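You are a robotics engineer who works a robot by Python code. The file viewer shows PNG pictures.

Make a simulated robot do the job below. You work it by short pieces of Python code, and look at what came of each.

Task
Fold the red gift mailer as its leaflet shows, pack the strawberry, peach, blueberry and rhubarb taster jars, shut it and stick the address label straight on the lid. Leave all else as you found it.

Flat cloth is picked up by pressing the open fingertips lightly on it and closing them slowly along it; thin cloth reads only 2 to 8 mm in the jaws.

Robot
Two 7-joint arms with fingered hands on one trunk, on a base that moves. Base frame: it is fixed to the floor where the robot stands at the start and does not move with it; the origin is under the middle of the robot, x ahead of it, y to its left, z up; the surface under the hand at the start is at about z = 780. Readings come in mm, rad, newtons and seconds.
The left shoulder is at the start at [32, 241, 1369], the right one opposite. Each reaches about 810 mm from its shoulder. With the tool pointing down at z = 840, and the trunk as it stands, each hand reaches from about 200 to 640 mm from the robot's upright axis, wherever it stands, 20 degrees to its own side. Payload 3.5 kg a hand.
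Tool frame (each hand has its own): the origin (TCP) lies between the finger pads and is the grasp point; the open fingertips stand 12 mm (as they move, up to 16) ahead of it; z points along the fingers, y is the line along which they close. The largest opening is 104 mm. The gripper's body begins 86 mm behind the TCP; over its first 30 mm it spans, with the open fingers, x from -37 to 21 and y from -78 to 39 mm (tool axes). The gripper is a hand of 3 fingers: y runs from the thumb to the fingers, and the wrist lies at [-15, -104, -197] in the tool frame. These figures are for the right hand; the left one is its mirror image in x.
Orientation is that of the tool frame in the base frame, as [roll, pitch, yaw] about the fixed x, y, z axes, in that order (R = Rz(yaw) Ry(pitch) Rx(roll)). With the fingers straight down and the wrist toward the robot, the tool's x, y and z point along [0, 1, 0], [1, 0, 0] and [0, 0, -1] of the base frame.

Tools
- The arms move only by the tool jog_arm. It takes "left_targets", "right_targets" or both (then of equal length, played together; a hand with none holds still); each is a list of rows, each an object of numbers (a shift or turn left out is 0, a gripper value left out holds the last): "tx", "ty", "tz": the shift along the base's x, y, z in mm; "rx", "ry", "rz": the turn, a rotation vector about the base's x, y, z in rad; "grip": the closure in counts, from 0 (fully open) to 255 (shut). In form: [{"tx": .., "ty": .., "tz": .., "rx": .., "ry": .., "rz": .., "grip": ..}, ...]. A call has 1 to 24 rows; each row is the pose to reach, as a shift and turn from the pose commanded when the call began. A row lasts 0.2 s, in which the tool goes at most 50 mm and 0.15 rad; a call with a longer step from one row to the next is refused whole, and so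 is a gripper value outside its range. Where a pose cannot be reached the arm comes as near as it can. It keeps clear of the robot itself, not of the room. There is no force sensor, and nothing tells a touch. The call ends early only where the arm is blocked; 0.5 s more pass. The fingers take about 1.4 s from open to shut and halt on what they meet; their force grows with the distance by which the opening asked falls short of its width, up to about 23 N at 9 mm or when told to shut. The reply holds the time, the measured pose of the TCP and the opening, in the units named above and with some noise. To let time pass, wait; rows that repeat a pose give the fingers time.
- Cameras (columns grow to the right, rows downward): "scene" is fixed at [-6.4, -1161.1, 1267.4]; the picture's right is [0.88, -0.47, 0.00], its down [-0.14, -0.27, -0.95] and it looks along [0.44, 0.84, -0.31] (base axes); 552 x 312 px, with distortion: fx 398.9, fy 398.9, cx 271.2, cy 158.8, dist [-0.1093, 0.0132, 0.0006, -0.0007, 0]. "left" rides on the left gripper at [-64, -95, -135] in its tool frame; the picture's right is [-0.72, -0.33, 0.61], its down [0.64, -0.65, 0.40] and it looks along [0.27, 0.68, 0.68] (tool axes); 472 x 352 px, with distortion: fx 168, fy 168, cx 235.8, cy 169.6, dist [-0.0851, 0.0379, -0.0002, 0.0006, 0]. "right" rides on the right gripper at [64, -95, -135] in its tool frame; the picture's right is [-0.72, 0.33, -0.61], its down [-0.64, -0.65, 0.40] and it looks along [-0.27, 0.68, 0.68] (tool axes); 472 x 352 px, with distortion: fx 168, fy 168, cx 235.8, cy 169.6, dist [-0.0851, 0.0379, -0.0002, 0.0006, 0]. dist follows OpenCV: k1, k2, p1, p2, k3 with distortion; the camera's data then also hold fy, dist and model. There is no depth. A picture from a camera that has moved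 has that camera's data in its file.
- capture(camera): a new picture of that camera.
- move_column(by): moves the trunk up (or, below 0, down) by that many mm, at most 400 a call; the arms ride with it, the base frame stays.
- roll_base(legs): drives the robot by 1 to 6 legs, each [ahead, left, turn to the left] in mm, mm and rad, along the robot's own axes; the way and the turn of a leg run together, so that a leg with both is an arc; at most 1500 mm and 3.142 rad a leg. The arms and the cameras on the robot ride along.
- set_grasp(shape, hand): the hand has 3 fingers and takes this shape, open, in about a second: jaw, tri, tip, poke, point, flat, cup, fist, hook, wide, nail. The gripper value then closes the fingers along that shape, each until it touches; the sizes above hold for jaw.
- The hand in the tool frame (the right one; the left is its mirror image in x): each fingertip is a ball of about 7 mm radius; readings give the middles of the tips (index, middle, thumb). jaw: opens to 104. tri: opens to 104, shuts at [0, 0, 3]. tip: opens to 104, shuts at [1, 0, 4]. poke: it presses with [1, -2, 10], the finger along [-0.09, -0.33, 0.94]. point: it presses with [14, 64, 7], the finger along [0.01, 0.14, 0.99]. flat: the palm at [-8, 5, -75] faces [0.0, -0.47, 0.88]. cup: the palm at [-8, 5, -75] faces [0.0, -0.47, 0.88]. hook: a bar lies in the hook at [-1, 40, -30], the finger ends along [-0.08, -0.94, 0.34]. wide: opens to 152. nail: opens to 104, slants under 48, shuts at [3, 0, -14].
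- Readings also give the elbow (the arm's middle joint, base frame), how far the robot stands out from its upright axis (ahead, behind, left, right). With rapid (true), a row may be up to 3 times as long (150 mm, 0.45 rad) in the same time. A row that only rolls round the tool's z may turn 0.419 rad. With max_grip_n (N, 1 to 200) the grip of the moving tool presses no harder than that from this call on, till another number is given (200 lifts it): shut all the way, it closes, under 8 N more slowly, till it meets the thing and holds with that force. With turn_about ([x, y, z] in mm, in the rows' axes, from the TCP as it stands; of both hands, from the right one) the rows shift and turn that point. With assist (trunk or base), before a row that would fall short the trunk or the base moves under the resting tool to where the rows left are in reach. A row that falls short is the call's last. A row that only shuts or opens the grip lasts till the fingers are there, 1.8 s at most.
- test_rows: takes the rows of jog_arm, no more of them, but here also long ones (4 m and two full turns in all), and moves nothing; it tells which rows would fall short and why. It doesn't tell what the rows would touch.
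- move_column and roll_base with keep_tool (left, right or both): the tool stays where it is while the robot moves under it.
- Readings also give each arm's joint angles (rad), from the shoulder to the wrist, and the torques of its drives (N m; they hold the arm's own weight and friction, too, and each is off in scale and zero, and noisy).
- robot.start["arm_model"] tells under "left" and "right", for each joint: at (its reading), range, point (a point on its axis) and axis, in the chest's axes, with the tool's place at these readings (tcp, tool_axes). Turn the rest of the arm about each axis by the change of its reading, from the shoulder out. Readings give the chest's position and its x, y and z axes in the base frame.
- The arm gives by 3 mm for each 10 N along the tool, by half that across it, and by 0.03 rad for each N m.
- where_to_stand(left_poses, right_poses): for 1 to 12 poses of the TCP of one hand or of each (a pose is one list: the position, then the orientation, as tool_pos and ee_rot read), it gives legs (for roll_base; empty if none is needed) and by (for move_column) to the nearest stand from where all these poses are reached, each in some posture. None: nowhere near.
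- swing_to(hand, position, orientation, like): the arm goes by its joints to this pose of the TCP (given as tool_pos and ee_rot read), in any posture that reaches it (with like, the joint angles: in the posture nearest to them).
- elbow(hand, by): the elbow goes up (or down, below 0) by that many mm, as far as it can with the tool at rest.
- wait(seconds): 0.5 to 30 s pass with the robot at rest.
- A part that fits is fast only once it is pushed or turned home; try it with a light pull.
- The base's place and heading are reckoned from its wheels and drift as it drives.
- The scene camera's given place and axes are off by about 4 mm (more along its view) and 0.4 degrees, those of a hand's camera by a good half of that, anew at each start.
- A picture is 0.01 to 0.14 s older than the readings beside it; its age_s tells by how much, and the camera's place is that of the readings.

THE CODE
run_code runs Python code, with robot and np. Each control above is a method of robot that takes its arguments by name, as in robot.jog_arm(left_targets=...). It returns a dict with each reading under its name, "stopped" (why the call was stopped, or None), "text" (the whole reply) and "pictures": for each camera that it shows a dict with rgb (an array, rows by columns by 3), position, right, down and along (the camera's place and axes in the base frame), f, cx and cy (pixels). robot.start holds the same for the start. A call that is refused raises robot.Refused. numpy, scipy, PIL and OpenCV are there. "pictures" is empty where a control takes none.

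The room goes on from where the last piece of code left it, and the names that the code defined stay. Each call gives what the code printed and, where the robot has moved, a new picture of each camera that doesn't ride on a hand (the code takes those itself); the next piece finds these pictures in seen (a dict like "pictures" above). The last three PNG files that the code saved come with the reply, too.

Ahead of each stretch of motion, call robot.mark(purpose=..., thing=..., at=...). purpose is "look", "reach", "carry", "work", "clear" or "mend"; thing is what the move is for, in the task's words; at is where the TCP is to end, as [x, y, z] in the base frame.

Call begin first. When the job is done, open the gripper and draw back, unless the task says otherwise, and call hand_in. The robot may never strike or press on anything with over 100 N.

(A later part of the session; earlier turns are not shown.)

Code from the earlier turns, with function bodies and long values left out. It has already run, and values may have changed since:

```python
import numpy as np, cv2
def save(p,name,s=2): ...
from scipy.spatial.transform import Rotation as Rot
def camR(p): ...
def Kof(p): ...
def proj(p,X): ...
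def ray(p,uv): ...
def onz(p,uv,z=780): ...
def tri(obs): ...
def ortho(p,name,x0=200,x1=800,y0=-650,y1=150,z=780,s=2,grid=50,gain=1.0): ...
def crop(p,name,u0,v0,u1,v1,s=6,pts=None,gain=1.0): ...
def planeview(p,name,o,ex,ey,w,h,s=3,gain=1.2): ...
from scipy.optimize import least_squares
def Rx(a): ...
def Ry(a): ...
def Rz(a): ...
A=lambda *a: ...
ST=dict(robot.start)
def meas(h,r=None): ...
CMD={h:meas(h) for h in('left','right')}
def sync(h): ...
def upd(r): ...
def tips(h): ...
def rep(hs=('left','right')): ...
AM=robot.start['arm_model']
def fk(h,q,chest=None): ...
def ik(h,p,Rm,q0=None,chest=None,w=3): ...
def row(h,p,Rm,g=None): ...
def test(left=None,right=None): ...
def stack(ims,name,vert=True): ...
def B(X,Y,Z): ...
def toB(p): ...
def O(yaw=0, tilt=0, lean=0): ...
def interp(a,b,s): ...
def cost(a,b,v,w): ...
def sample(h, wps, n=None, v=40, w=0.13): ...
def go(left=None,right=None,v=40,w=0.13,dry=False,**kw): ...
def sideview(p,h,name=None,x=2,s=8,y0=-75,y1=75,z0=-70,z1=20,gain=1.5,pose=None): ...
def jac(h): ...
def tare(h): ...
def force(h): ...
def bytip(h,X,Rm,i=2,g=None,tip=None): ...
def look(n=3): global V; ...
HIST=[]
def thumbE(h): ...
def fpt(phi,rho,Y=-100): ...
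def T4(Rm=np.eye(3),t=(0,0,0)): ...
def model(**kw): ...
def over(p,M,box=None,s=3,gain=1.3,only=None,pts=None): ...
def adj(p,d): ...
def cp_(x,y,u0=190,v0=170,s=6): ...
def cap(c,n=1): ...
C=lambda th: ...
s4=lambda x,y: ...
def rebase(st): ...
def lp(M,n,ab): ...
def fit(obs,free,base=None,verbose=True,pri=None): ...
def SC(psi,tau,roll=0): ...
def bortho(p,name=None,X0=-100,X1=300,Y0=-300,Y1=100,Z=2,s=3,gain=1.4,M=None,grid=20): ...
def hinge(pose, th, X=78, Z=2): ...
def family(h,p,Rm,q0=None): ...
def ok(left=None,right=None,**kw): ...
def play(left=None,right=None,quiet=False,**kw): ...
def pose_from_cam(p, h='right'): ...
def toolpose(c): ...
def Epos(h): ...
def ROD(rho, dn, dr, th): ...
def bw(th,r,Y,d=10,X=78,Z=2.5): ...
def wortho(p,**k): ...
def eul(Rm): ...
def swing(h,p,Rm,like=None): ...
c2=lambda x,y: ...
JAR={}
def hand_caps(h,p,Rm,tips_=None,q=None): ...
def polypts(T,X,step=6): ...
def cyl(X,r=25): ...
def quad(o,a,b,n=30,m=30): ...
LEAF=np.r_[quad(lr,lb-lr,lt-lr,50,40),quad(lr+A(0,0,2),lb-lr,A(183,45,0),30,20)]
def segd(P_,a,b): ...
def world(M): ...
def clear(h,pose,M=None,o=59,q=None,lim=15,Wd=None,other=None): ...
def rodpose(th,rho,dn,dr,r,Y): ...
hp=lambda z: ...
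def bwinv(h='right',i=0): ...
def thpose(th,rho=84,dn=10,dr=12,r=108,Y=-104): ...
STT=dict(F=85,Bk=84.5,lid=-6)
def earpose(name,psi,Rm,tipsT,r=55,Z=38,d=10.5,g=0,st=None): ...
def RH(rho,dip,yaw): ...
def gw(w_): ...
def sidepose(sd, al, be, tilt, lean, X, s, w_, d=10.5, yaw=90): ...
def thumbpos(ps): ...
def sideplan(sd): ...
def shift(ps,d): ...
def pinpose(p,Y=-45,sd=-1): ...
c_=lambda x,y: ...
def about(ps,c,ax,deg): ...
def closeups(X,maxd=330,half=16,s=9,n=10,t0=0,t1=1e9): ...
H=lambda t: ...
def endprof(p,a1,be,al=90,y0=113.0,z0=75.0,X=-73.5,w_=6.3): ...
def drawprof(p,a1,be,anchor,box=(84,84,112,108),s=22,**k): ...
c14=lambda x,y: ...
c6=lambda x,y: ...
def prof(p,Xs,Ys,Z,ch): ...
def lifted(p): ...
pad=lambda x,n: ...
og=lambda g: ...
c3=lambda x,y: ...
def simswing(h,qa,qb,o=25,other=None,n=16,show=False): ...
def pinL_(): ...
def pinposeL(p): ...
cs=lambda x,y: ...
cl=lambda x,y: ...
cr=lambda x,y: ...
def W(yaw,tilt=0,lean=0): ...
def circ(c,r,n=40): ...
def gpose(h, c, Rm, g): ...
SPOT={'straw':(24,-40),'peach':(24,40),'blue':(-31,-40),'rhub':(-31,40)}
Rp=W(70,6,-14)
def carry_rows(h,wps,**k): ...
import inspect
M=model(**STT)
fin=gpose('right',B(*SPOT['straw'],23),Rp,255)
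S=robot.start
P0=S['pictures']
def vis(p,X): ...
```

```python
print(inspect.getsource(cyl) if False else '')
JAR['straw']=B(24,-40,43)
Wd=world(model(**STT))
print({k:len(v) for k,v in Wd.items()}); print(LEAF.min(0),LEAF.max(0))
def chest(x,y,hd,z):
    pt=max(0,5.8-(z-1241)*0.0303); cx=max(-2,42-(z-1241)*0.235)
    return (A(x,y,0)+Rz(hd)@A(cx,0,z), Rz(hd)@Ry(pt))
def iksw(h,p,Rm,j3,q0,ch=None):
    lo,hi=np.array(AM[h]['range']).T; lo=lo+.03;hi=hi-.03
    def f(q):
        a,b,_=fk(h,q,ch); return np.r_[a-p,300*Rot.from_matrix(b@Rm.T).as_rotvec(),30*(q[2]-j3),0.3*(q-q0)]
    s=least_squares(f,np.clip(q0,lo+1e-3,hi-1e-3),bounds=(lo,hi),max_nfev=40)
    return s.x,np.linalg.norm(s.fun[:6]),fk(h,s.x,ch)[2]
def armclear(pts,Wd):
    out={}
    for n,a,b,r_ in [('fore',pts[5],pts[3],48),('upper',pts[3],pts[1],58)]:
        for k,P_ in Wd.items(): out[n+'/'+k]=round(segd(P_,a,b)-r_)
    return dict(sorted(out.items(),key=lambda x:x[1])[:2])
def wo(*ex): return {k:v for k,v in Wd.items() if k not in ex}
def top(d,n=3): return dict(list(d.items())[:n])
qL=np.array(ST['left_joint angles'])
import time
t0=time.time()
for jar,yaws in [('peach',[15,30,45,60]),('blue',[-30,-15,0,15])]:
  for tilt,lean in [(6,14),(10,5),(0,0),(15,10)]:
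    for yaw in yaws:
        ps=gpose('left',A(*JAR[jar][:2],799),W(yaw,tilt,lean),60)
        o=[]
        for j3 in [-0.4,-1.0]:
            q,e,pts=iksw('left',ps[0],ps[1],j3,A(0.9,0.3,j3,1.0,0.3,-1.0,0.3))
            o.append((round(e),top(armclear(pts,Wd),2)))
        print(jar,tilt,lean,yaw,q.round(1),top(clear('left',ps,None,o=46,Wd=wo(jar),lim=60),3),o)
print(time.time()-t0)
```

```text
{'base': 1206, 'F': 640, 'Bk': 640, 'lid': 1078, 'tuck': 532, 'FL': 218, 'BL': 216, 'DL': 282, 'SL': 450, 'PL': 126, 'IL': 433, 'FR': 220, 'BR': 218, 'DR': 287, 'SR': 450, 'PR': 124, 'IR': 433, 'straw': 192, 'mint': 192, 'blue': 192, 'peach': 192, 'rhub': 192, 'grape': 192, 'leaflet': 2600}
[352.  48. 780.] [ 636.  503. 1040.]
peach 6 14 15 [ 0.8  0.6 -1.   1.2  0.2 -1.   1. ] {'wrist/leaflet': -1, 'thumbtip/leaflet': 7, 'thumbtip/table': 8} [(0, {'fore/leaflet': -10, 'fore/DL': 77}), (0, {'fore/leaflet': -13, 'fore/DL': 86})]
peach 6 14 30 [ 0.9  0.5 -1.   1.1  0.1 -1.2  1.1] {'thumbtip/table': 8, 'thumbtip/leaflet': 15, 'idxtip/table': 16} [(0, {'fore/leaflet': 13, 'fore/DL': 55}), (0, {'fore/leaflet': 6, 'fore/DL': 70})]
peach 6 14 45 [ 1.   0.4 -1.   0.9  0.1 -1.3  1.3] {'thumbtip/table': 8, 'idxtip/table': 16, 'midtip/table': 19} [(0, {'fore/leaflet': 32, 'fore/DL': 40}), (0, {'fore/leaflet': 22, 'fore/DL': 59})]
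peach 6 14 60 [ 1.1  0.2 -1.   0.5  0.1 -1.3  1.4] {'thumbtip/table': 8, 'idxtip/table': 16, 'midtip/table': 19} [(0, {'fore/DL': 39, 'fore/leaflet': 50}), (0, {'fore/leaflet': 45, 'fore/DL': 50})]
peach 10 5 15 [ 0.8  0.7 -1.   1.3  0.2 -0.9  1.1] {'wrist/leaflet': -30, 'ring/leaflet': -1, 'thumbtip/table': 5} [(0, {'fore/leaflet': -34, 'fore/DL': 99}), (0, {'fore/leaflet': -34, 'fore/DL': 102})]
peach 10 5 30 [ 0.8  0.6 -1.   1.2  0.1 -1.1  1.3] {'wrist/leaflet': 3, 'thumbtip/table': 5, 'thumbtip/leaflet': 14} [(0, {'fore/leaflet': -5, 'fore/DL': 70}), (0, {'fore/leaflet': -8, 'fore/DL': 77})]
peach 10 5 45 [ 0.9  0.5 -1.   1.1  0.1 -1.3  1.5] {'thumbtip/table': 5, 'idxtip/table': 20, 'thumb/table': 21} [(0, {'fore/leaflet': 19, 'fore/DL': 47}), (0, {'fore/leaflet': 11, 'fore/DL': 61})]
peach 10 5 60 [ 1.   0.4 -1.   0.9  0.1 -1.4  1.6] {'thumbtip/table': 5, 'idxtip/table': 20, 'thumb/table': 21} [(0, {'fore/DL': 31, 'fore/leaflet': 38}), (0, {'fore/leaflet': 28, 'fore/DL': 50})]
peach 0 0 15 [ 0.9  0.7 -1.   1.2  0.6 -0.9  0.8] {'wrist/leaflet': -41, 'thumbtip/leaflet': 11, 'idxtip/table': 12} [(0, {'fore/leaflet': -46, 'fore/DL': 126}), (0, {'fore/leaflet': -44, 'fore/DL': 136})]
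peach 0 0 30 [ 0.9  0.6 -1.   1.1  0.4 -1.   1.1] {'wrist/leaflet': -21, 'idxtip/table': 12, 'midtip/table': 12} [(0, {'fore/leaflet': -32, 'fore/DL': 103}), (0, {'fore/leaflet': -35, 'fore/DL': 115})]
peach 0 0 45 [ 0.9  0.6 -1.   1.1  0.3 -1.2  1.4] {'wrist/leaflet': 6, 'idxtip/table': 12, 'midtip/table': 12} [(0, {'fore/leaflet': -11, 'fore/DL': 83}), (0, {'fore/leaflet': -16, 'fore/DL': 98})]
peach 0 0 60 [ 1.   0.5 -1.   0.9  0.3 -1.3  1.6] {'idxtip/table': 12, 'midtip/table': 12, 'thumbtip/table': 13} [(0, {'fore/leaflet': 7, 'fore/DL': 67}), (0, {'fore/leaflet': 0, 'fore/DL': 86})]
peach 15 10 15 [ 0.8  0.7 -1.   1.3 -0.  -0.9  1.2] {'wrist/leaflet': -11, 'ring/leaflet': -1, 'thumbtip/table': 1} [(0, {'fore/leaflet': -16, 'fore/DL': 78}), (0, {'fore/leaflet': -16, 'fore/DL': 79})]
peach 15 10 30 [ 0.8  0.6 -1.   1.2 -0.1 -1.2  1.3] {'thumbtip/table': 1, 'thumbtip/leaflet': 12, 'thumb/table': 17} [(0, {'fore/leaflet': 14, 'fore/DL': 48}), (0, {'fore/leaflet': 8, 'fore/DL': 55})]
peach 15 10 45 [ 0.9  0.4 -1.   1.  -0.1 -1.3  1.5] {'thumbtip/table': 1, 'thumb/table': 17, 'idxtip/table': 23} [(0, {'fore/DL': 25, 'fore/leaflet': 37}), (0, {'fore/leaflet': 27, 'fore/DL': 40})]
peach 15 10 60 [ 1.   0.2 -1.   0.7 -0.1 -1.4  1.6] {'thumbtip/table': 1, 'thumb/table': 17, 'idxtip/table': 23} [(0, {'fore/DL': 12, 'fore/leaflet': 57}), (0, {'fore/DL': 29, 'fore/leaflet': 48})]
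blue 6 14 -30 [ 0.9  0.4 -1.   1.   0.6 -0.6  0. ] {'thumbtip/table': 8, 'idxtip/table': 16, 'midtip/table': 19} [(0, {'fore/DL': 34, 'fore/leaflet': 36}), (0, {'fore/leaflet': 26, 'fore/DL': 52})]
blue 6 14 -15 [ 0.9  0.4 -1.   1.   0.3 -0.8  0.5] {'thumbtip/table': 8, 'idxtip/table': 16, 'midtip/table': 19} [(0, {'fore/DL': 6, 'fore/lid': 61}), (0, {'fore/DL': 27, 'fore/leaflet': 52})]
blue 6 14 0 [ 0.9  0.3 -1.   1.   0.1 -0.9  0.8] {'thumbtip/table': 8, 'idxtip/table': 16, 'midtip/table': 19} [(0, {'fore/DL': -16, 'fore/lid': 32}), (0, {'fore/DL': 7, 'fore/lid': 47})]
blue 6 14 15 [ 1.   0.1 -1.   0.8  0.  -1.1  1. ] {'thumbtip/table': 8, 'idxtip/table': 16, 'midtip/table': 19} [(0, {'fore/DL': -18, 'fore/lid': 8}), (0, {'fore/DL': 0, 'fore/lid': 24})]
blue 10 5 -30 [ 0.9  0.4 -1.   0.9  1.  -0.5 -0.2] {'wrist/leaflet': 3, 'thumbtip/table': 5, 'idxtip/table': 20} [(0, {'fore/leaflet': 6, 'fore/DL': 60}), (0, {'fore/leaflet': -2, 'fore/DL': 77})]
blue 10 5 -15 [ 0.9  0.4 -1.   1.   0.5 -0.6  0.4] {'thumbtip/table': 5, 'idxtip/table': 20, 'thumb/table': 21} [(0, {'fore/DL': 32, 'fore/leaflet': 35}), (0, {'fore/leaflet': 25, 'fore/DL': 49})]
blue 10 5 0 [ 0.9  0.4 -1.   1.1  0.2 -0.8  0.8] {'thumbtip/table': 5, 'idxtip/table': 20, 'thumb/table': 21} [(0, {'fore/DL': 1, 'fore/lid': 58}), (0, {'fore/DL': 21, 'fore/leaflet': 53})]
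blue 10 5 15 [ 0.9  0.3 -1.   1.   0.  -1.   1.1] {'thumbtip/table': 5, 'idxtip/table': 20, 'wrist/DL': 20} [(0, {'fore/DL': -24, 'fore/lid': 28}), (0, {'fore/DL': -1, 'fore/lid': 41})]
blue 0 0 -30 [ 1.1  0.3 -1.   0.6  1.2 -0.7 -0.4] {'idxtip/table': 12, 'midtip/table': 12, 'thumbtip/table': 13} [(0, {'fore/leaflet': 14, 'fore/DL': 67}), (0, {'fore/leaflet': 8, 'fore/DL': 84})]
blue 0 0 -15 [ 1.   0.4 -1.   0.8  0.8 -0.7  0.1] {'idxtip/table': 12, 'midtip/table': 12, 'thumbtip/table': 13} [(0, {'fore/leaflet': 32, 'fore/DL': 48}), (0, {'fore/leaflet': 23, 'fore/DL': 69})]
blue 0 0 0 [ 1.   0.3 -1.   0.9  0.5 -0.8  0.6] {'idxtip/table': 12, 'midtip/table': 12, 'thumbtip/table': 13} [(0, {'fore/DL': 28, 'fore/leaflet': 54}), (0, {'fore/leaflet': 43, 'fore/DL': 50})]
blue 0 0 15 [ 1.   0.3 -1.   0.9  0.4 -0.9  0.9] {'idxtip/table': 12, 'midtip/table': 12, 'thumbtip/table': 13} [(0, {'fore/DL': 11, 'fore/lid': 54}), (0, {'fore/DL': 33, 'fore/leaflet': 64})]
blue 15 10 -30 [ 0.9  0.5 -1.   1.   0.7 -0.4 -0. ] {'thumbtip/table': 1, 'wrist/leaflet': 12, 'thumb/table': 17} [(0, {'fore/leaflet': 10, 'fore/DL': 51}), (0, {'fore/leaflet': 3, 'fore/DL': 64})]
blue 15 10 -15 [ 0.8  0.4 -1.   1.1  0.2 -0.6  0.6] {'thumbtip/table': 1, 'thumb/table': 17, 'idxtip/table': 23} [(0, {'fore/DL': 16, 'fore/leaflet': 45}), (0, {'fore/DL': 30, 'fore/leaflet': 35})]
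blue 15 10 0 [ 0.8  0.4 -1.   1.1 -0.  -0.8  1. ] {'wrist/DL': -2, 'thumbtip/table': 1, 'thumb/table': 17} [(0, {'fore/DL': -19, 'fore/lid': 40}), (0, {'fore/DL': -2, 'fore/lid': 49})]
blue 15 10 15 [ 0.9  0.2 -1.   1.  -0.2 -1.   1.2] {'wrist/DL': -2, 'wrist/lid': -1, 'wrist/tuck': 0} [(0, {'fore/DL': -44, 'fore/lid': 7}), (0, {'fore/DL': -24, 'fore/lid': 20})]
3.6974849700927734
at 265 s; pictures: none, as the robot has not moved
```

```python
def pathchk(h,wps,Wd_,o=46,j3s=(-0.4,-1.0),q0=None,ch=None,start=None,v=45,jar=False,show=True):
    old=CMD[h]
    if start is not None: CMD[h]=start[:2]
    S_=sample(h,wps,v=v,w=0.2); CMD[h]=old
    qs={j:np.array(ST[h+'_joint angles'] if q0 is None else q0) for j in j3s}
    for ps in S_:
        oo=og(ps[2]) if o is None else o
        d=clear(h,ps,None,o=oo,Wd=Wd_,lim=40); E=[]
        for j in j3s:
            qs[j],e,pts=iksw(h,ps[0],ps[1],j,qs[j],ch); E.append(round(e))
            for k,x in armclear(pts,Wd_).items(): d[k]=min(x,d.get(k,99))
        if jar:
            c=ps[0]
            for k,P_ in Wd_.items():
                dz=np.maximum(np.abs(P_[:,2]-c[2]+3)-21,0); dr=np.maximum(np.hypot(*(P_[:,:2]-c[:2]).T)-25,0)
                d['jar/'+k]=round(np.hypot(dz,dr).min())
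        if show: print(ps[0].round(),E,np.round(qs[j3s[-1]],2).tolist(),top(dict(sorted(d.items(),key=lambda x:x[1])),3))
TP,LP=5,14
pk=gpose('left',A(*JAR['peach'][:2],800),W(52,TP,LP),gw(78))
def up(ps,dz,dx=0,dy=0): return (ps[0]+A(dx,dy,dz),)+tuple(ps[1:])
wl=[(A(475,-30,915),W(5,TP,5),gw(50)),(A(590,15,905),W(30,TP,LP),gw(70)),up(pk,75,-12,-15)]
pathchk('left',wl+[pk],wo('peach'),o=None)
for yaw in [-20,-35,-50,-65]:
    pl=gpose('left',B(*SPOT['peach'],24),W(yaw,TP,LP),gw(62))
    q,e,pts=iksw('left',pl[0],pl[1],-0.7,qL)
    print(yaw,q.round(2),e.round(),top(clear('left',pl,None,o=38,Wd=wo('base'),lim=40),6))
```

```text
[450. -95. 919.] [0, 0] [0.6, 0.94, -1.0, 2.48, 0.35, -1.42, 1.18] {'midprox/DL': -2, 'mid/DL': 0, 'midtip/DL': 6}
[466. -54. 917.] [0, 0] [0.6, 0.95, -1.0, 2.46, 0.25, -1.54, 1.22] {'idx/DL': 9, 'idxprox/DL': 9, 'idxtip/DL': 10}
[491. -24. 914.] [0, 0] [0.63, 0.91, -1.0, 2.37, 0.2, -1.65, 1.24] {'idxprox/DL': 31, 'palm/DL': 31, 'fore/tuck': 99}
[531.  -8. 910.] [0, 0] [0.72, 0.8, -1.0, 2.19, 0.21, -1.75, 1.25] {'thumbbase/DL': 27, 'thumb/DL': 37, 'fore/tuck': 90}
[571.   8. 907.] [0, 0] [0.81, 0.69, -1.0, 1.97, 0.19, -1.81, 1.25] {'cam/tuck': 3, 'cam/lid': 6, 'cam/DL': 10}
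[607.  29. 900.] [0, 0] [0.88, 0.61, -1.0, 1.74, 0.19, -1.81, 1.27] {'wrist/tuck': 36, 'fore/tuck': 36, 'fore/DL': 53}
[640.  55. 890.] [0, 0] [0.95, 0.55, -1.0, 1.5, 0.2, -1.75, 1.31] {'fore/DL': 49, 'fore/tuck': 60}
[673.  81. 880.] [0, 0] [1.03, 0.47, -1.0, 1.19, 0.2, -1.67, 1.33] {'fore/leaflet': 52, 'fore/DL': 57}
[685.  93. 844.] [0, 0] [1.03, 0.39, -1.0, 0.98, 0.16, -1.53, 1.34] {'fore/leaflet': 37, 'fore/DL': 49}
[692. 102. 803.] [0, 0] [1.02, 0.3, -1.0, 0.72, 0.13, -1.35, 1.35] {'thumbtip/table': 10, 'idxtip/table': 16, 'midtip/table': 19}
-20 [-0.   0.  -0.7  2.  -0.5 -1.2  0.3] 0.0 {'mid/Bk': 2, 'midprox/Bk': 2, 'midtip/Bk': 3, 'midprox/lid': 3, 'mid/lid': 4, 'thumbtip/table': 14}
-35 [ 0.   0.1 -0.7  2.  -0.2 -1.2  0.1] 0.0 {'mid/Bk': 7, 'midtip/Bk': 8, 'midprox/Bk': 9, 'midprox/lid': 10, 'mid/lid': 12, 'thumbtip/table': 14}
-50 [ 0.1  0.3 -0.7  2.   0.1 -1.1 -0.1] 0.0 {'idx/straw': 11, 'idxtip/straw': 12, 'thumbtip/table': 14, 'idxprox/straw': 16, 'mid/Bk': 16, 'midtip/Bk': 17}
-65 [ 0.1  0.4 -0.7  2.   0.4 -1.  -0.4] 0.0 {'mid/straw': 7, 'idxtip/straw': 8, 'idx/straw': 9, 'midtip/straw': 9, 'thumbbase/PL': 13, 'thumbbase/IL': 13}
at 265 s; pictures: none, as the robot has not moved
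```

```python
pk=gpose('left',A(*JAR['peach'][:2],800),W(50,TP,LP),gw(78))
wl=[(A(440,-50,918),W(-5,2,-4),gw(40)),(A(480,0,922),W(2,4,2),gw(45)),(A(570,28,935),W(10,TP,8),gw(60)),(A(635,55,915),W(28,TP,LP),gw(78)),up(pk,68,-10,-12)]
pathchk('left',wl,wo('peach'),o=None)
g62=gw(62)
park=(A(400,-490,935),W(80,8,-8),gw(62))
wr=[(fin[0]+A(0,0,100),Rp,g62),(A(440,-380,930),W(74,6,-12),g62),park]
pathchk('right',wr,wo('straw','base'),o=38)
print(ok(left=wl,right=wr))
```

```text
[437. -94. 920.] [5, 5] [0.59, 1.01, -1.0, 2.48, 0.41, -1.3, 1.17] {'midprox/DL': 11, 'mid/DL': 13, 'midtip/DL': 20}
[440. -54. 918.] [10, 10] [0.58, 1.11, -1.0, 2.48, 0.37, -1.28, 1.22] {'midprox/DL': 28, 'mid/DL': 29, 'idxtip/DL': 31}
[463. -21. 920.] [0, 0] [0.61, 1.15, -1.0, 2.47, 0.34, -1.34, 1.25] {'fore/DL': 99, 'fore/tuck': 99}
[493.   4. 924.] [0, 0] [0.67, 1.13, -1.0, 2.39, 0.36, -1.38, 1.23] {'fore/DL': 99, 'fore/tuck': 99}
[531.  16. 929.] [0, 0] [0.76, 1.05, -1.0, 2.26, 0.39, -1.44, 1.18] {'midtip/leaflet': 37, 'midprox/leaflet': 38, 'mid/leaflet': 39}
[570.  28. 935.] [0, 0] [0.84, 0.96, -1.0, 2.12, 0.39, -1.49, 1.13] {'palm/leaflet': 25, 'midprox/leaflet': 37, 'thumbtip/leaflet': 38}
[605.  42. 924.] [0, 0] [0.89, 0.82, -1.0, 1.92, 0.33, -1.6, 1.14] {'palm/leaflet': 24, 'thumb/leaflet': 39, 'thumbbase/leaflet': 39}
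[638.  57. 912.] [0, 0] [0.94, 0.68, -1.0, 1.67, 0.26, -1.66, 1.16] {'palm/leaflet': 34, 'fore/tuck': 77, 'fore/DL': 77}
[660.  73. 892.] [0, 0] [0.98, 0.57, -1.0, 1.43, 0.22, -1.65, 1.24] {'ring/leaflet': 39, 'fore/leaflet': 61, 'fore/DL': 64}
[682.  90. 871.] [0, 0] [1.04, 0.45, -1.0, 1.12, 0.19, -1.61, 1.31] {'fore/leaflet': 43, 'fore/DL': 59}
[ 468. -293.  850.] [0, 0] [0.48, 0.55, -0.97, 2.08, -2.63, 1.02, 2.97] {'mid/lid': 21, 'midtip/Bk': 22, 'midtip/lid': 22}
[ 468. -293.  895.] [0, 0] [0.5, 0.53, -0.89, 2.19, -2.58, 1.17, 2.97] {'mid/lid': 24, 'midtip/lid': 25, 'midprox/lid': 29}
[ 458. -324.  914.] [0, 1] [0.52, 0.66, -0.85, 2.28, -2.45, 1.16, 2.97] {'mid/lid': 40, 'fore/tuck': 99, 'fore/lid': 99}
[ 445. -365.  926.] [0, 1] [0.59, 0.89, -0.89, 2.35, -2.29, 1.02, 2.97] {'fore/tuck': 99, 'fore/DR': 99}
[ 430. -406.  931.] [0, 0] [0.68, 1.14, -1.0, 2.38, -2.11, 0.81, 2.9] {'fore/DR': 99, 'fore/tuck': 99}
[ 415. -448.  933.] [0, 0] [0.66, 1.34, -1.0, 2.37, -1.83, 0.66, 2.63] {'fore/DR': 99, 'fore/tuck': 99}
[ 400. -490.  935.] [0, 0] [0.62, 1.51, -1.0, 2.33, -1.44, 0.57, 2.23] {'fore/DR': 99, 'fore/tuck': 99}
left hand would fall short: row 2 (row 2: joint 4 at its end (1 is at the shoulder); short by 10.0 mm and 0.035 rad; another posture of the arm reaches the last pose; with assist the robot looks for a place from which the rows are in reach)
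left fingertips at the last pose, as now bent (base frame): [[703.0, 107.0, 868.0], [690.0, 118.0, 872.0], [663.0, 68.0, 865.0]]
right fingertips at the last pose, as now bent (base frame): [[397.0, -465.0, 933.0], [414.0, -468.0, 935.0], [392.0, -522.0, 927.0]]
False
at 265 s; pictures: scene
```

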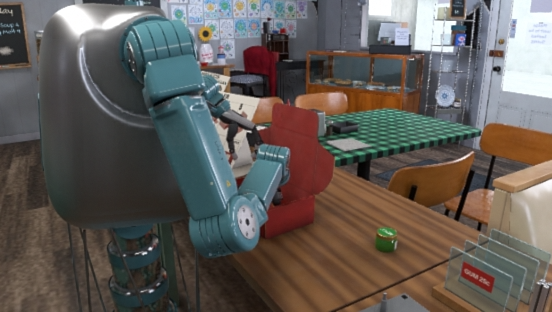

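```python
wl=[(A(438,-70,893),W(-8,0,-6),gw(40)),(A(480,-5,900),W(2,3,2),gw(45)),(A(570,28,935),W(10,TP,8),gw(60)),(A(635,55,915),W(28,TP,LP),gw(78)),up(pk,68,-10,-12)]
pathchk('left',wl,wo('peach'),o=None)
if ok(left=wl,right=wr):
    robot.mark(purpose='clear',thing='strawberry jar',at=[float(x) for x in park[0]])
    play(right=[(fin[0],Rp,g62)],quiet=True)
    print(ST['right_gripper_width'])
    go(right=wr[:1])
    look(2)
    stack([over(V['right'],M,s=2,only=['base'],pts=circ(B(*SPOT['straw'],43),24.5,16)),over(V['left'],M,s=2,only=['base'],pts=circ(B(*SPOT['straw'],43),24.5,16))],'a.png',False)
```

```text
[437. -97. 905.] [0, 0] [0.55, 1.0, -1.0, 2.46, 0.39, -1.27, 1.15] {'midprox/DL': 11, 'mid/DL': 12, 'midtip/DL': 19}
[444. -60. 894.] [0, 0] [0.52, 1.07, -1.0, 2.45, 0.33, -1.26, 1.19] {'midprox/DL': 18, 'mid/DL': 20, 'idxprox/DL': 23}
[467. -26. 898.] [0, 0] [0.56, 1.1, -1.0, 2.41, 0.31, -1.31, 1.23] {'palm/DL': 32, 'idxprox/DL': 36, 'idx/DL': 37}
[495.   0. 906.] [0, 0] [0.64, 1.09, -1.0, 2.35, 0.32, -1.37, 1.22] {'fore/DL': 99, 'fore/tuck': 99}
[531.  14. 920.] [0, 0] [0.74, 1.03, -1.0, 2.25, 0.37, -1.44, 1.18] {'palm/leaflet': 39, 'fore/DL': 99, 'fore/tuck': 99}
[568.  27. 934.] [0, 0] [0.84, 0.96, -1.0, 2.13, 0.39, -1.49, 1.13] {'palm/leaflet': 26, 'midprox/leaflet': 37, 'thumbtip/leaflet': 39}
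[603.  42. 925.] [0, 0] [0.89, 0.82, -1.0, 1.93, 0.33, -1.6, 1.14] {'palm/leaflet': 24, 'thumb/leaflet': 39, 'thumbbase/leaflet': 39}
[637.  56. 913.] [0, 0] [0.94, 0.68, -1.0, 1.68, 0.26, -1.66, 1.16] {'palm/leaflet': 34, 'fore/tuck': 77, 'fore/DL': 77}
[659.  73. 892.] [0, 0] [0.98, 0.57, -1.0, 1.43, 0.22, -1.65, 1.24] {'ring/leaflet': 39, 'fore/leaflet': 62, 'fore/DL': 64}
[682.  90. 871.] [0, 0] [1.04, 0.45, -1.0, 1.12, 0.19, -1.61, 1.31] {'fore/leaflet': 43, 'fore/DL': 59}
65.0
t 267.1 stopped None
right [ 466.1 -289.6  904.8] err [-1.4  3.3 -0.7] [-0.1  0.  -0.1] w 64.4 q [0.37, 0.37, -0.7, 2.21, -2.61, 1.33, 2.8] tq [6.79, -0.08, 2.84, 4.57, 0.18, -0.72, 0.04] elb [233.1, -592.0, 965.3]
   tips [[474.7, -252.0, 903.6], [489.2, -257.0, 907.2], [453.1, -326.9, 897.9]]
at 267 s; pictures: scene, a.png
```

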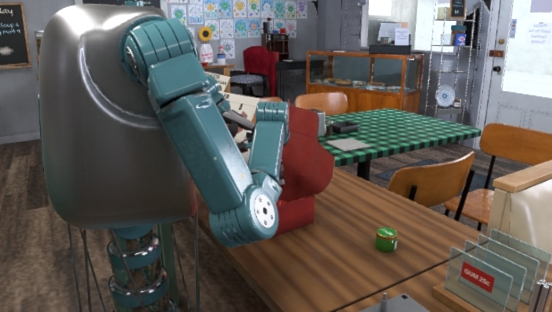

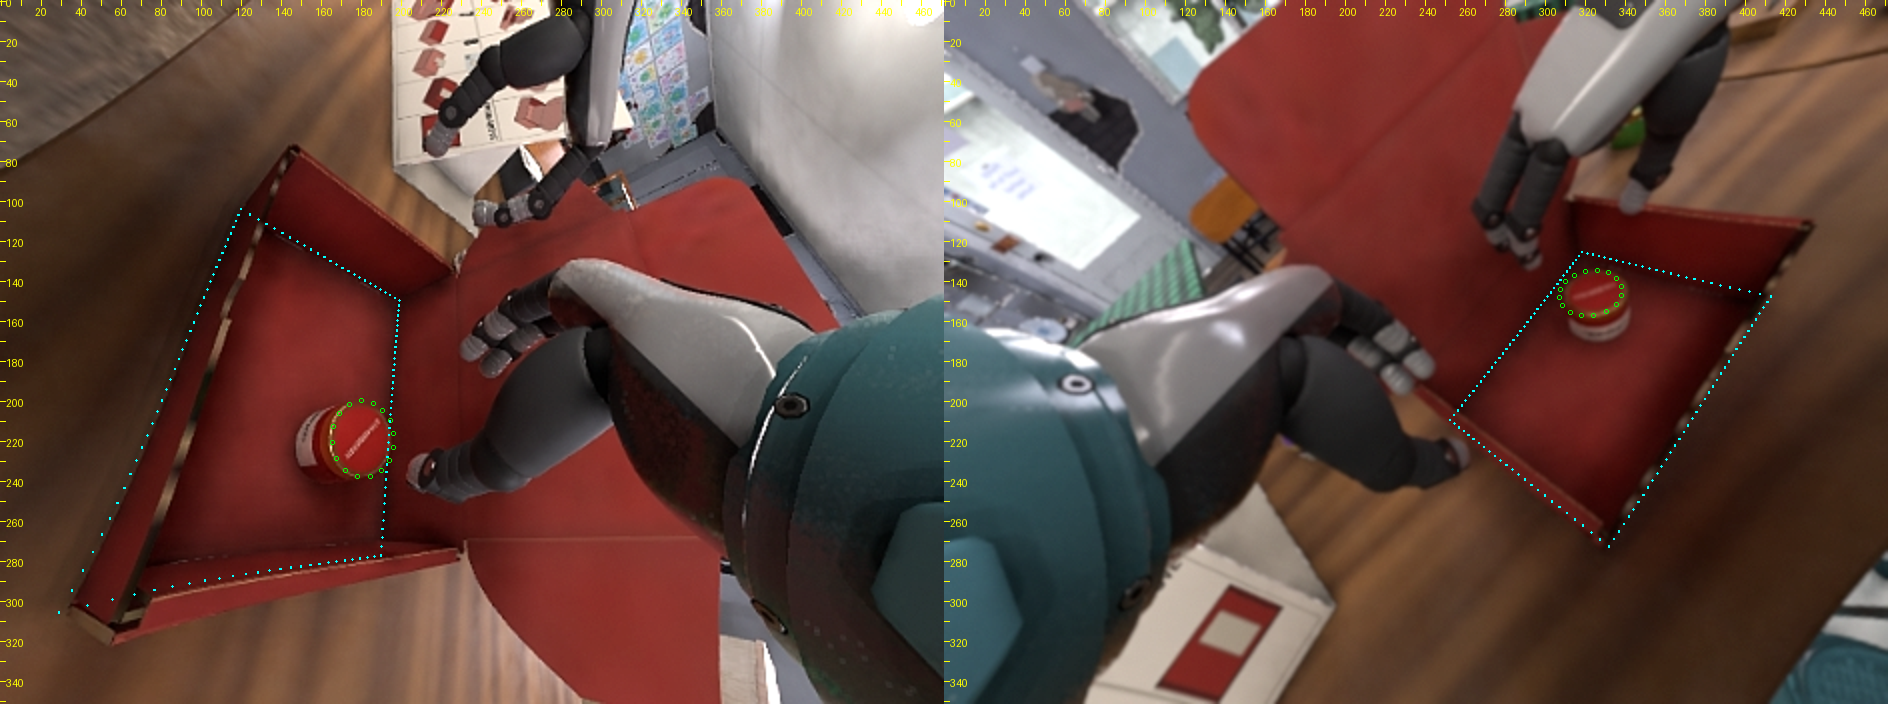

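```python
robot.mark(purpose='reach',thing='peach jar',at=[float(x) for x in pk[0]])
go(left=wl,right=wr[1:])
look(3)
pts=[]
for k in ['peach','rhub','blue','grape']: pts+=circ(A(*JAR[k][:2],819.5),24.5,16)
crop(V['left'],'a.png',0,0,472,352,4,pts=pts,gain=1.2)
print(clear('left',meas('left'),None,o=46,q=np.array(ST['left_joint angles']),Wd=wo('peach'),lim=60))
```

```text
t 269.9 stopped None
left [683.3  87.5 872. ] err [ 1.7 -2.1  1.5] [ 0.1  0.1 -0. ] w 79.4 q [0.92, 0.33, -0.68, 1.1, -0.08, -1.62, 1.14] tq [12.91, 1.72, 2.82, 3.54, -0.72, 0.29, 0.06] elb [370.5, 64.6, 1056.4]
   tips [[716.7, 120.0, 871.0], [704.3, 130.2, 875.3], [652.6, 51.7, 864.9]]
right [ 399.9 -489.4  935.8] err [-0.1  0.6  0.8] [-0.2 -0.3 -0.1] w 64.4 q [-0.17, 1.06, 0.03, 2.34, -1.64, 1.06, 2.26] tq [4.03, 6.58, 3.95, 3.12, 0.43, -0.47, 0.16] elb [125.5, -764.6, 1093.3]
   tips [[401.4, -450.8, 936.4], [416.8, -453.2, 938.6], [393.4, -528.1, 927.5]]
{'forearm/leaflet': 48, 'ring/leaflet': 53, 'thumbtip/grape': 59}
at 270 s; pictures: scene, a.png
```

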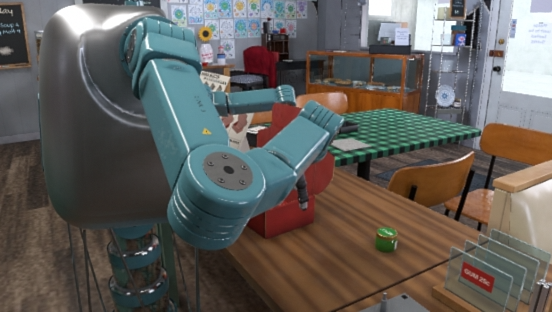

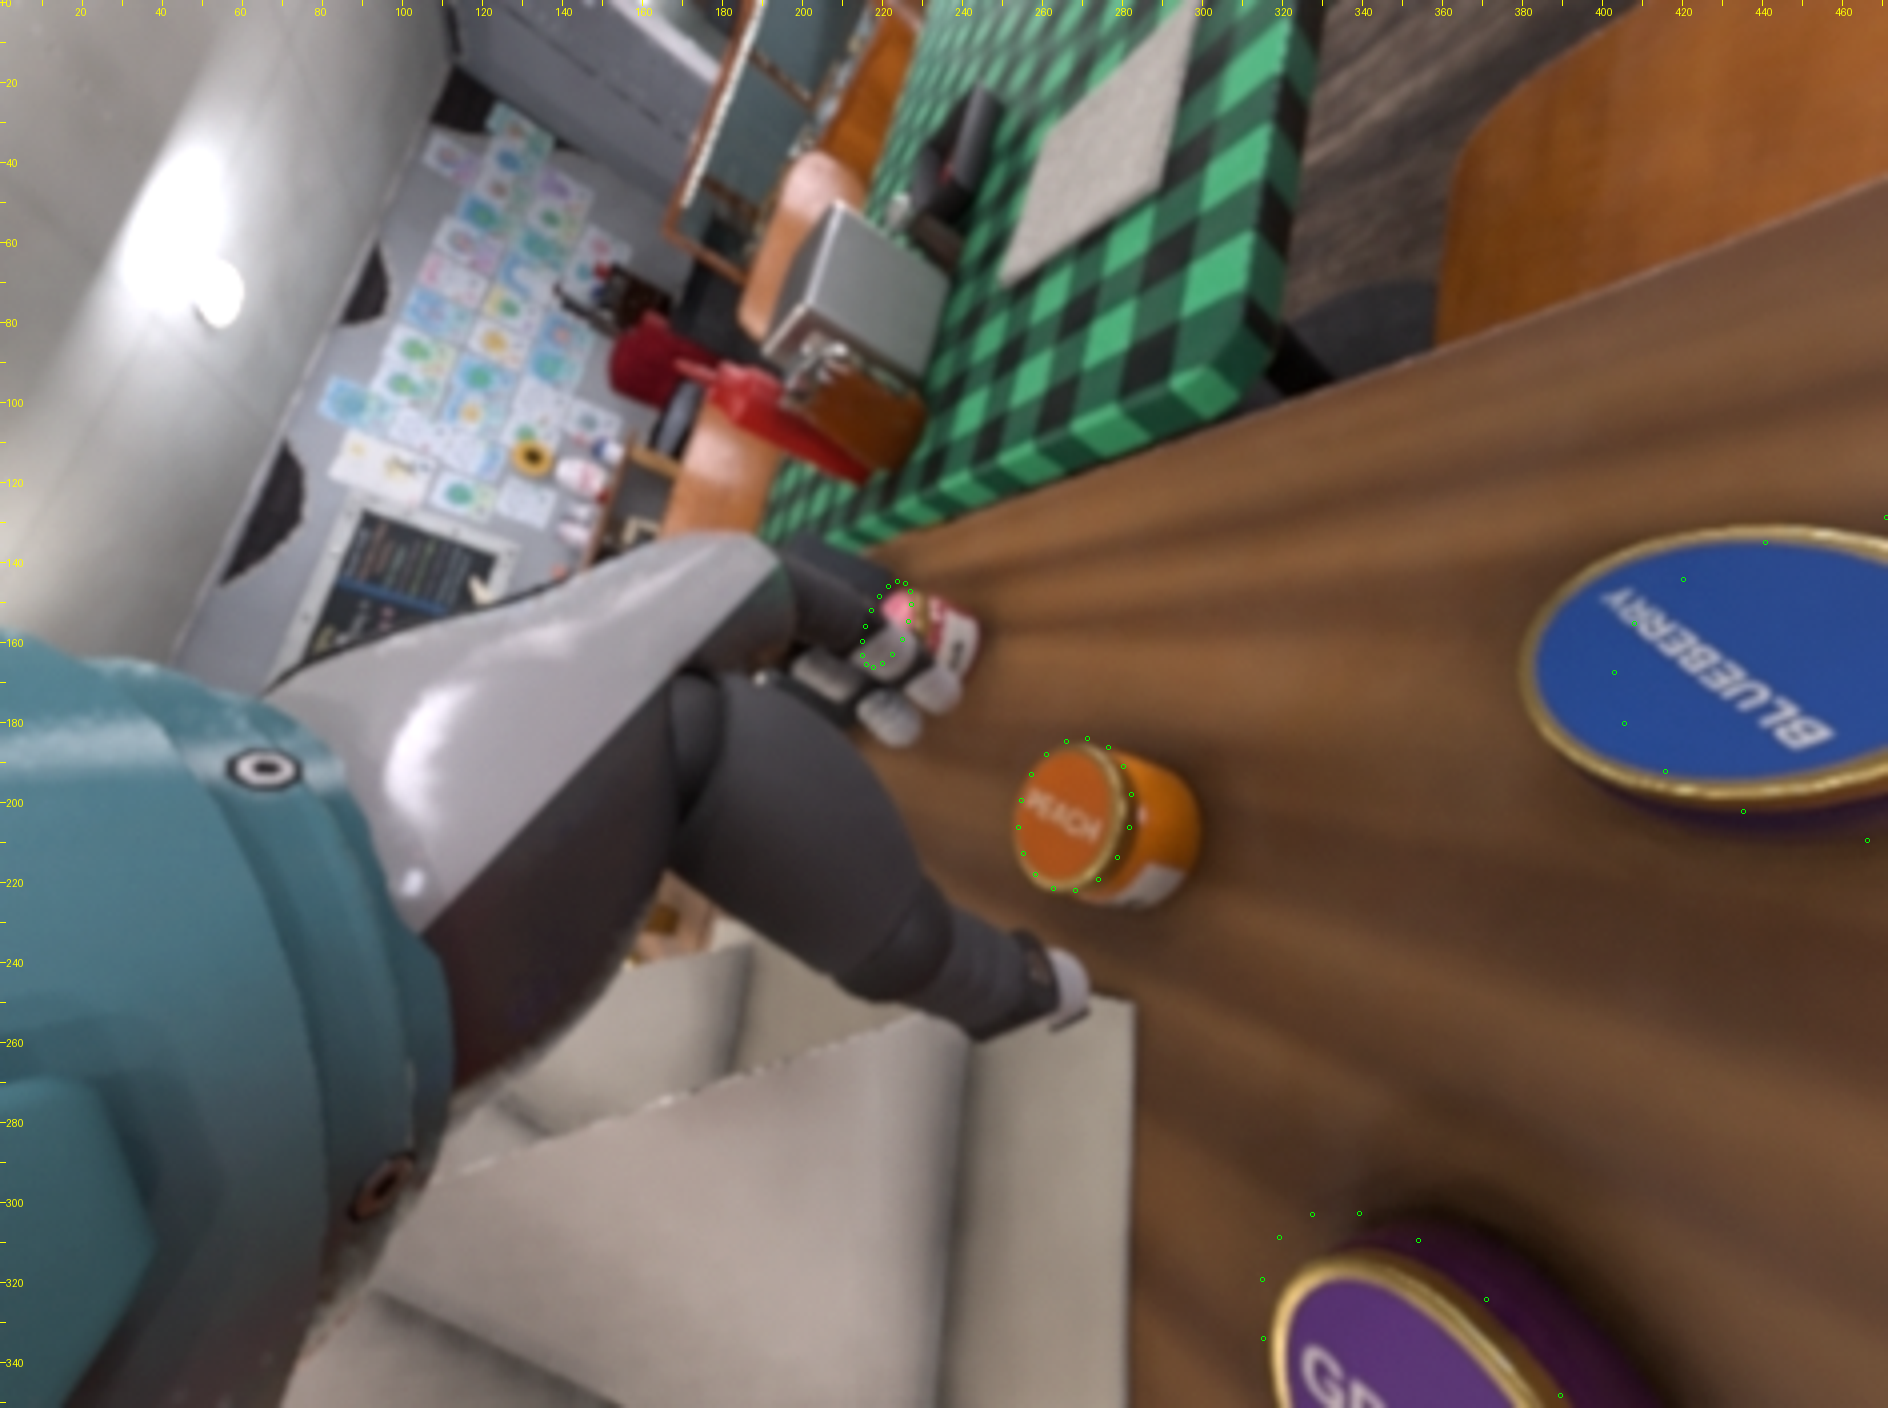

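```python
def rimfit(p,uv,z=819.5):
    P_=onz(p,uv,z)[:,:2]
    s=least_squares(lambda x:np.hypot(*(P_-x[:2]).T)-x[2],np.r_[P_.mean(0),24]); return s.x.round(1),s.fun.round(1)
p=V['left']
print('blue',rimfit(p,[(379,166),(389,145),(410,134.5),(440,131),(468,133.5),(468,195),(435,200),(410,196),(389,185)]))
print('peach',rimfit(p,[(253,205),(256.5,193),(263,186),(270,184.5),(278,190),(281,200),(279,212),(272,220),(263,221.5),(256,216)]))
print('grape',rimfit(p,[(318,335),(321,322),(335,314),(352,318),(370,331),(385,348),(321,350)]))
print('base plate corner',onz(p,(283,250),782))
print(p['position'])
```

```text
blue (array([741. , -32.4,  23.9]), array([-0.2,  0.8,  0.3, -0.5, -0.4,  0.3,  0.6, -0.3, -0.7]))
peach (array([689.7, 105.3,  24.4]), array([ 0.4,  0.1,  0.1, -0.2, -0.4, -0.1,  0.7,  0.2, -0.4, -0.4]))
grape (array([601.6,  -8.5,  23.8]), array([ 0.5,  0.3, -0.4, -0.1,  0.2,  0. , -0.4]))
base plate corner [634.8  92.1 782. ]
[689.2 -53.  978. ]
at 270 s; pictures: none, as the robot has not moved
```

```python
JAR['peach']=A(689.7,105,819.5); JAR['blue']=A(741,-32.6,819.5); JAR['grape']=A(602.5,-8,819.5); Wd=world(model(**STT))
pk=gpose('left',A(689.7,105,800),W(50,TP,LP),gw(78))
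pk=up(pk,-1,-1,1.5)
if ok(left=[up(pk,35),pk]):
    play(left=[up(pk,42,-3,-3),up(pk,15),pk],quiet=True)
    rep(['left'])
    print(clear('left',meas('left'),None,o=46,q=np.array(ST['left_joint angles']),Wd=Wd,lim=40))
    play(left=[(pk[0],pk[1],255)])
    look(2); crop(V['left'],'a.png',100,80,400,330,4,gain=1.2)
```

```text
t 271.7 stopped None
left [692.  103.6 802.9] err [ 1.8 -1.3  1.4] [-0.3 -0.2  0. ] w 79.4 q [0.92, 0.26, -0.7, 0.78, -0.12, -1.35, 1.21] tq [13.07, 1.83, 2.28, 3.3, -0.62, 0.11, 0.02] elb [370.4, 40.4, 1053.7]
   tips [[725.4, 136.1, 801.8], [712.9, 146.3, 806.1], [661.4, 67.7, 795.9]]
{'thumb/peach': 6, 'idx/peach': 8, 'thumbtip/peach': 9, 'thumbtip/table': 10, 'idxtip/peach': 11, 'midtip/peach': 13, 'idxprox/peach': 14, 'idxtip/table': 16, 'thumbbase/peach': 19, 'midtip/table': 19, 'mid/peach': 20, 'thumb/table': 26, 'forearm/leaflet': 28, 'thumbtip/leaflet': 29, 'idx/table': 29, 'midprox/peach': 29, 'mid/table': 32, 'thumb/leaflet': 40}
t 274.1 stopped None
left [691.8 103.9 802.8] err [ 1.6 -1.   1.3] [-0.1 -0.1  0.1] w 37.6 q [0.92, 0.26, -0.69, 0.78, -0.12, -1.35, 1.21] tq [13.17, 1.55, 2.25, 3.51, -0.58, 0.22, 0.03] elb [370.4, 40.4, 1053.7]
   tips [[713.6, 120.8, 799.9], [698.8, 131.1, 804.2], [671.5, 80.8, 797.4]]
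at 274 s; pictures: scene, a.png
```

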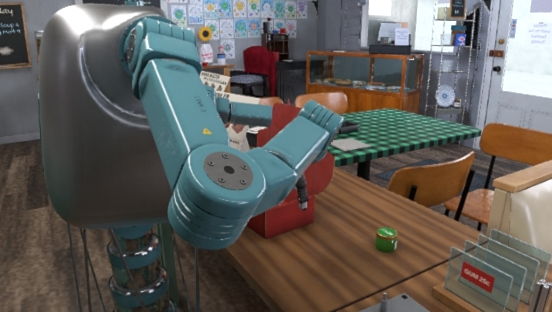

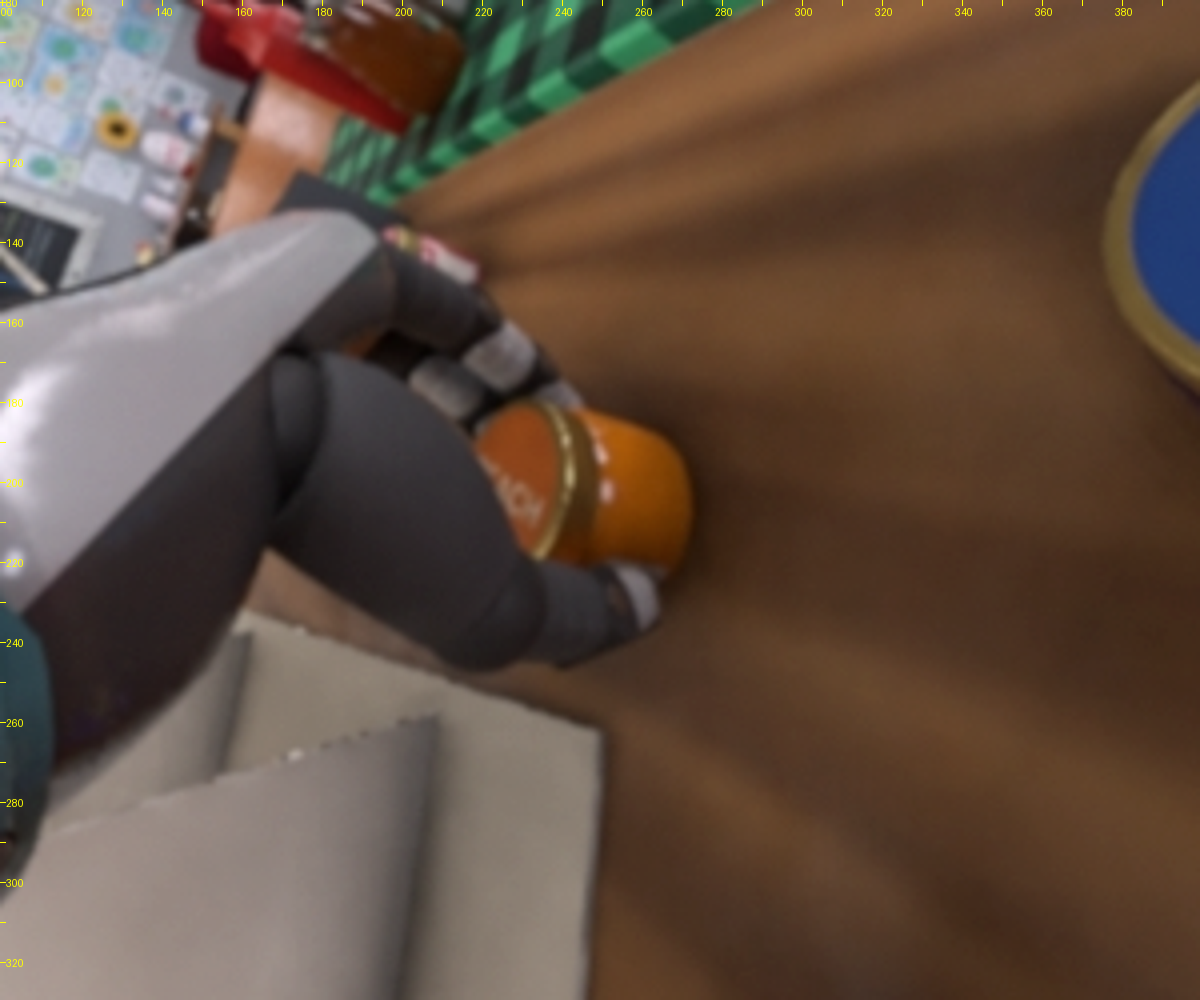

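```python
def Wl(y): return W(y,TP,LP)
pl=gpose('left',B(*SPOT['peach'],23.5),Wl(-48),255)
hv=up(pl,92)
wc=[up(pk,35)[:2]+(255,),(A(660,70,905),Wl(32)),(A(600,28,945),Wl(0)),(A(520,-5,940),Wl(-25)),(A(448,-70,905),Wl(-45)),(A(435,-140,897),Wl(-50)),hv]
pathchk('left',wc,wo('peach'),o=30,jar=True,v=35)
print(ok(left=wc+[pl]))
```

```text
[690. 105. 836.] [0, 0] [1.03, 0.4, -1.0, 0.92, 0.16, -1.46, 1.31] {'fore/leaflet': 26, 'jar/leaflet': 43, 'fore/DL': 55}
[678.  90. 865.] [0, 0] [0.99, 0.51, -1.0, 1.22, 0.19, -1.54, 1.24] {'fore/leaflet': 38, 'ring/leaflet': 39, 'fore/DL': 60}
[665.  76. 894.] [0, 0] [0.98, 0.6, -1.0, 1.44, 0.23, -1.59, 1.18] {'ring/leaflet': 33, 'fore/leaflet': 58, 'fore/DL': 70}
[647.  61. 914.] [0, 0] [0.95, 0.69, -1.0, 1.65, 0.28, -1.58, 1.1] {'palm/leaflet': 33, 'ring/leaflet': 38, 'jar/leaflet': 73}
[626.  46. 928.] [0, 0] [0.92, 0.8, -1.0, 1.84, 0.33, -1.53, 1.0] {'palm/leaflet': 32, 'thumbbase/leaflet': 39, 'jar/leaflet': 53}
[604.  31. 942.] [0, 0] [0.91, 0.89, -1.0, 1.99, 0.4, -1.45, 0.91] {'thumb/leaflet': 39, 'jar/leaflet': 39, 'fore/tuck': 99}
[574.  17. 943.] [0, 0] [0.86, 0.99, -1.0, 2.13, 0.44, -1.35, 0.83] {'jar/leaflet': 35, 'thumbtip/leaflet': 39, 'jar/DL': 92}
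[542.   4. 941.] [0, 0] [0.8, 1.09, -1.0, 2.25, 0.46, -1.23, 0.76] {'jar/leaflet': 40, 'jar/DL': 64, 'fore/DL': 99}
[513. -12. 936.] [0, 0] [0.73, 1.15, -1.0, 2.34, 0.47, -1.13, 0.68] {'idxprox/DL': 33, 'idx/DL': 37, 'jar/DL': 41}
[489. -33. 925.] [0, 0] [0.65, 1.15, -1.0, 2.39, 0.42, -1.08, 0.62] {'idxprox/DL': 6, 'idx/DL': 8, 'idxtip/DL': 13}
[464. -55. 913.] [0, 0] [0.58, 1.13, -1.0, 2.44, 0.38, -1.04, 0.55] {'mid/DL': -5, 'midprox/DL': -4, 'midtip/DL': -3}
[446. -81. 904.] [0, 0] [0.51, 1.07, -1.0, 2.46, 0.35, -1.05, 0.47] {'mid/DL': 17, 'midtip/DL': 18, 'midprox/DL': 20}
[ 440. -115.  900.] [0, 0] [0.49, 0.94, -1.0, 2.45, 0.31, -1.14, 0.41] {'jar/SL': 20, 'jar/PL': 20, 'jar/IL': 22}
[ 438. -149.  897.] [0, 0] [0.47, 0.79, -1.0, 2.43, 0.27, -1.23, 0.36] {'jar/SL': 18, 'jar/PL': 18, 'jar/IL': 18}
[ 448. -182.  898.] [0, 0] [0.48, 0.63, -1.0, 2.36, 0.22, -1.33, 0.32] {'jar/PL': 21, 'jar/IL': 21, 'jar/SL': 24}
[ 457. -215.  898.] [0, 0] [0.49, 0.47, -1.0, 2.28, 0.16, -1.4, 0.29] {'mid/lid': 24, 'midtip/lid': 25, 'midprox/lid': 27}
True
at 274 s; pictures: scene
```

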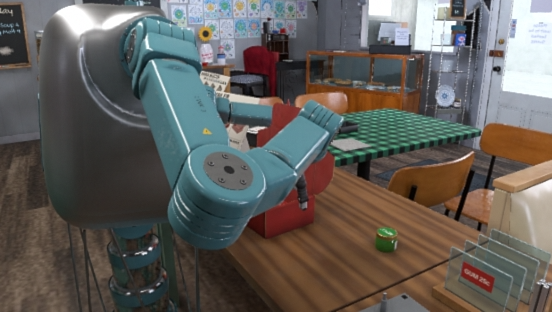

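```python
wc=[up(pk,35)[:2]+(255,),(A(660,70,905),Wl(32)),(A(600,28,935),Wl(0)),(A(500,5,915),Wl(-35)),(A(440,-20,888),Wl(-58)),(A(420,-75,888),Wl(-62)),(A(425,-140,897),Wl(-55)),hv]
pathchk('left',wc,wo('peach'),o=30,jar=True,v=35)
print(ok(left=wc+[pl]))
```

```text
[690. 105. 835.] [0, 0] [1.03, 0.39, -1.0, 0.92, 0.16, -1.45, 1.31] {'fore/leaflet': 26, 'jar/leaflet': 42, 'fore/DL': 54}
[679.  92. 863.] [0, 0] [0.99, 0.5, -1.0, 1.2, 0.19, -1.54, 1.25] {'fore/leaflet': 37, 'fore/DL': 59, 'jar/leaflet': 59}
[667.  78. 890.] [0, 0] [0.98, 0.59, -1.0, 1.41, 0.23, -1.59, 1.18] {'ring/leaflet': 33, 'fore/leaflet': 55, 'fore/DL': 69}
[650.  63. 910.] [0, 0] [0.96, 0.68, -1.0, 1.61, 0.27, -1.59, 1.11] {'palm/leaflet': 35, 'ring/leaflet': 36, 'fore/leaflet': 75}
[630.  49. 920.] [0, 0] [0.92, 0.77, -1.0, 1.79, 0.31, -1.53, 1.03] {'palm/leaflet': 32, 'jar/leaflet': 59, 'jar/grape': 78}
[610.  35. 930.] [0, 0] [0.89, 0.86, -1.0, 1.94, 0.37, -1.45, 0.94] {'palm/leaflet': 37, 'thumbbase/leaflet': 39, 'jar/leaflet': 44}
[584.  24. 932.] [0, 0] [0.84, 0.97, -1.0, 2.08, 0.41, -1.33, 0.85] {'jar/leaflet': 34, 'thumbtip/leaflet': 36, 'thumb/leaflet': 36}
[552.  17. 925.] [0, 0] [0.77, 1.08, -1.0, 2.19, 0.44, -1.18, 0.76] {'jar/leaflet': 30, 'thumbtip/leaflet': 33, 'thumb/leaflet': 39}
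[521.  10. 919.] [0, 0] [0.69, 1.2, -1.0, 2.27, 0.47, -1.0, 0.65] {'jar/leaflet': 30, 'jar/DL': 64, 'jar/grape': 83}
[491.   1. 911.] [0, 0] [0.62, 1.29, -1.0, 2.32, 0.51, -0.83, 0.51] {'palm/DL': 36, 'idxprox/DL': 39, 'jar/leaflet': 40}
[463. -11. 898.] [0, 0] [0.54, 1.34, -1.0, 2.34, 0.56, -0.67, 0.32] {'midprox/DL': 26, 'mid/DL': 27, 'midtip/DL': 35}
[438. -26. 888.] [0, 0] [0.47, 1.35, -1.0, 2.35, 0.63, -0.59, 0.13] {'midprox/DL': 33, 'mid/DL': 34, 'midtip/DL': 37}
[426. -58. 888.] [0, 0] [0.46, 1.26, -1.0, 2.4, 0.57, -0.69, 0.15] {'jar/DL': 55, 'jar/SL': 61, 'jar/PL': 61}
[421. -90. 890.] [0, 0] [0.46, 1.14, -1.0, 2.44, 0.49, -0.83, 0.19] {'jar/SL': 31, 'jar/PL': 31, 'idxtip/SL': 32}
[ 424. -122.  895.] [0, 0] [0.46, 0.97, -1.0, 2.46, 0.38, -1.03, 0.27] {'jar/SL': 15, 'jar/PL': 15, 'jar/IL': 15}
[ 431. -154.  897.] [0, 0] [0.47, 0.8, -1.0, 2.43, 0.31, -1.2, 0.3] {'jar/SL': 18, 'jar/PL': 18, 'jar/IL': 18}
[ 444. -185.  898.] [0, 0] [0.48, 0.63, -1.0, 2.37, 0.24, -1.32, 0.3] {'jar/PL': 22, 'jar/IL': 22, 'jar/SL': 26}
[ 457. -215.  898.] [0, 0] [0.49, 0.47, -1.0, 2.28, 0.16, -1.4, 0.29] {'mid/lid': 24, 'midtip/lid': 25, 'midprox/lid': 27}
True
at 274 s; pictures: scene
```

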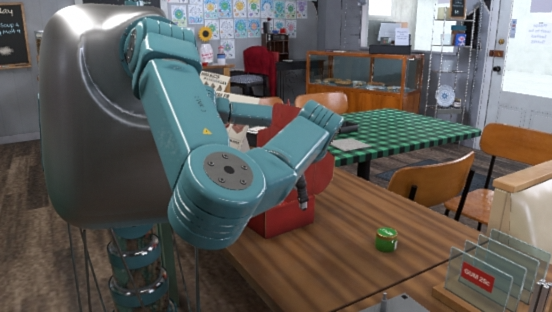

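```python
pl=gpose('left',B(*SPOT['peach'],23.5),Wl(-52),255); hv=up(pl,92)
wc=[up(pk,35)[:2]+(255,),(A(660,70,905),Wl(32)),(A(600,28,935),Wl(0)),(A(500,5,915),Wl(-33)),(A(440,-20,888),Wl(-52)),(A(420,-75,888),Wl(-56)),(A(426,-140,897),Wl(-55)),hv]
if ok(left=wc+[pl]):
    robot.mark(purpose='carry',thing='peach jar',at=[float(x) for x in pl[0]])
    go(left=wc,v=38)
    look(2)
    cc=circ(B(*SPOT['straw'],43),24.5,16)+circ(meas('left')[0]+A(0,0,-24),24.5,16)
    stack([over(V['left'],M,s=2,only=['base','SL','SR','F','lid','DL','DR'],pts=cc),over(V['right'],M,s=2,only=['base','SL','SR','F','lid','DL','DR'],pts=cc)],'a.png',False)
```

```text
t 278.7 stopped None
left [ 458.2 -217.4  900. ] err [ 0.9 -2.2  2. ] [0.1 0.2 0.1] w 37.1 q [0.51, 0.48, -1.0, 2.27, 0.23, -1.36, 0.24] tq [6.58, 0.05, 3.85, 4.11, -0.31, 0.77, -0.04] elb [262.1, 103.3, 989.4]
   tips [[470.2, -242.2, 897.0], [483.3, -229.9, 901.3], [439.8, -192.7, 894.7]]
at 279 s; pictures: scene, a.png
```

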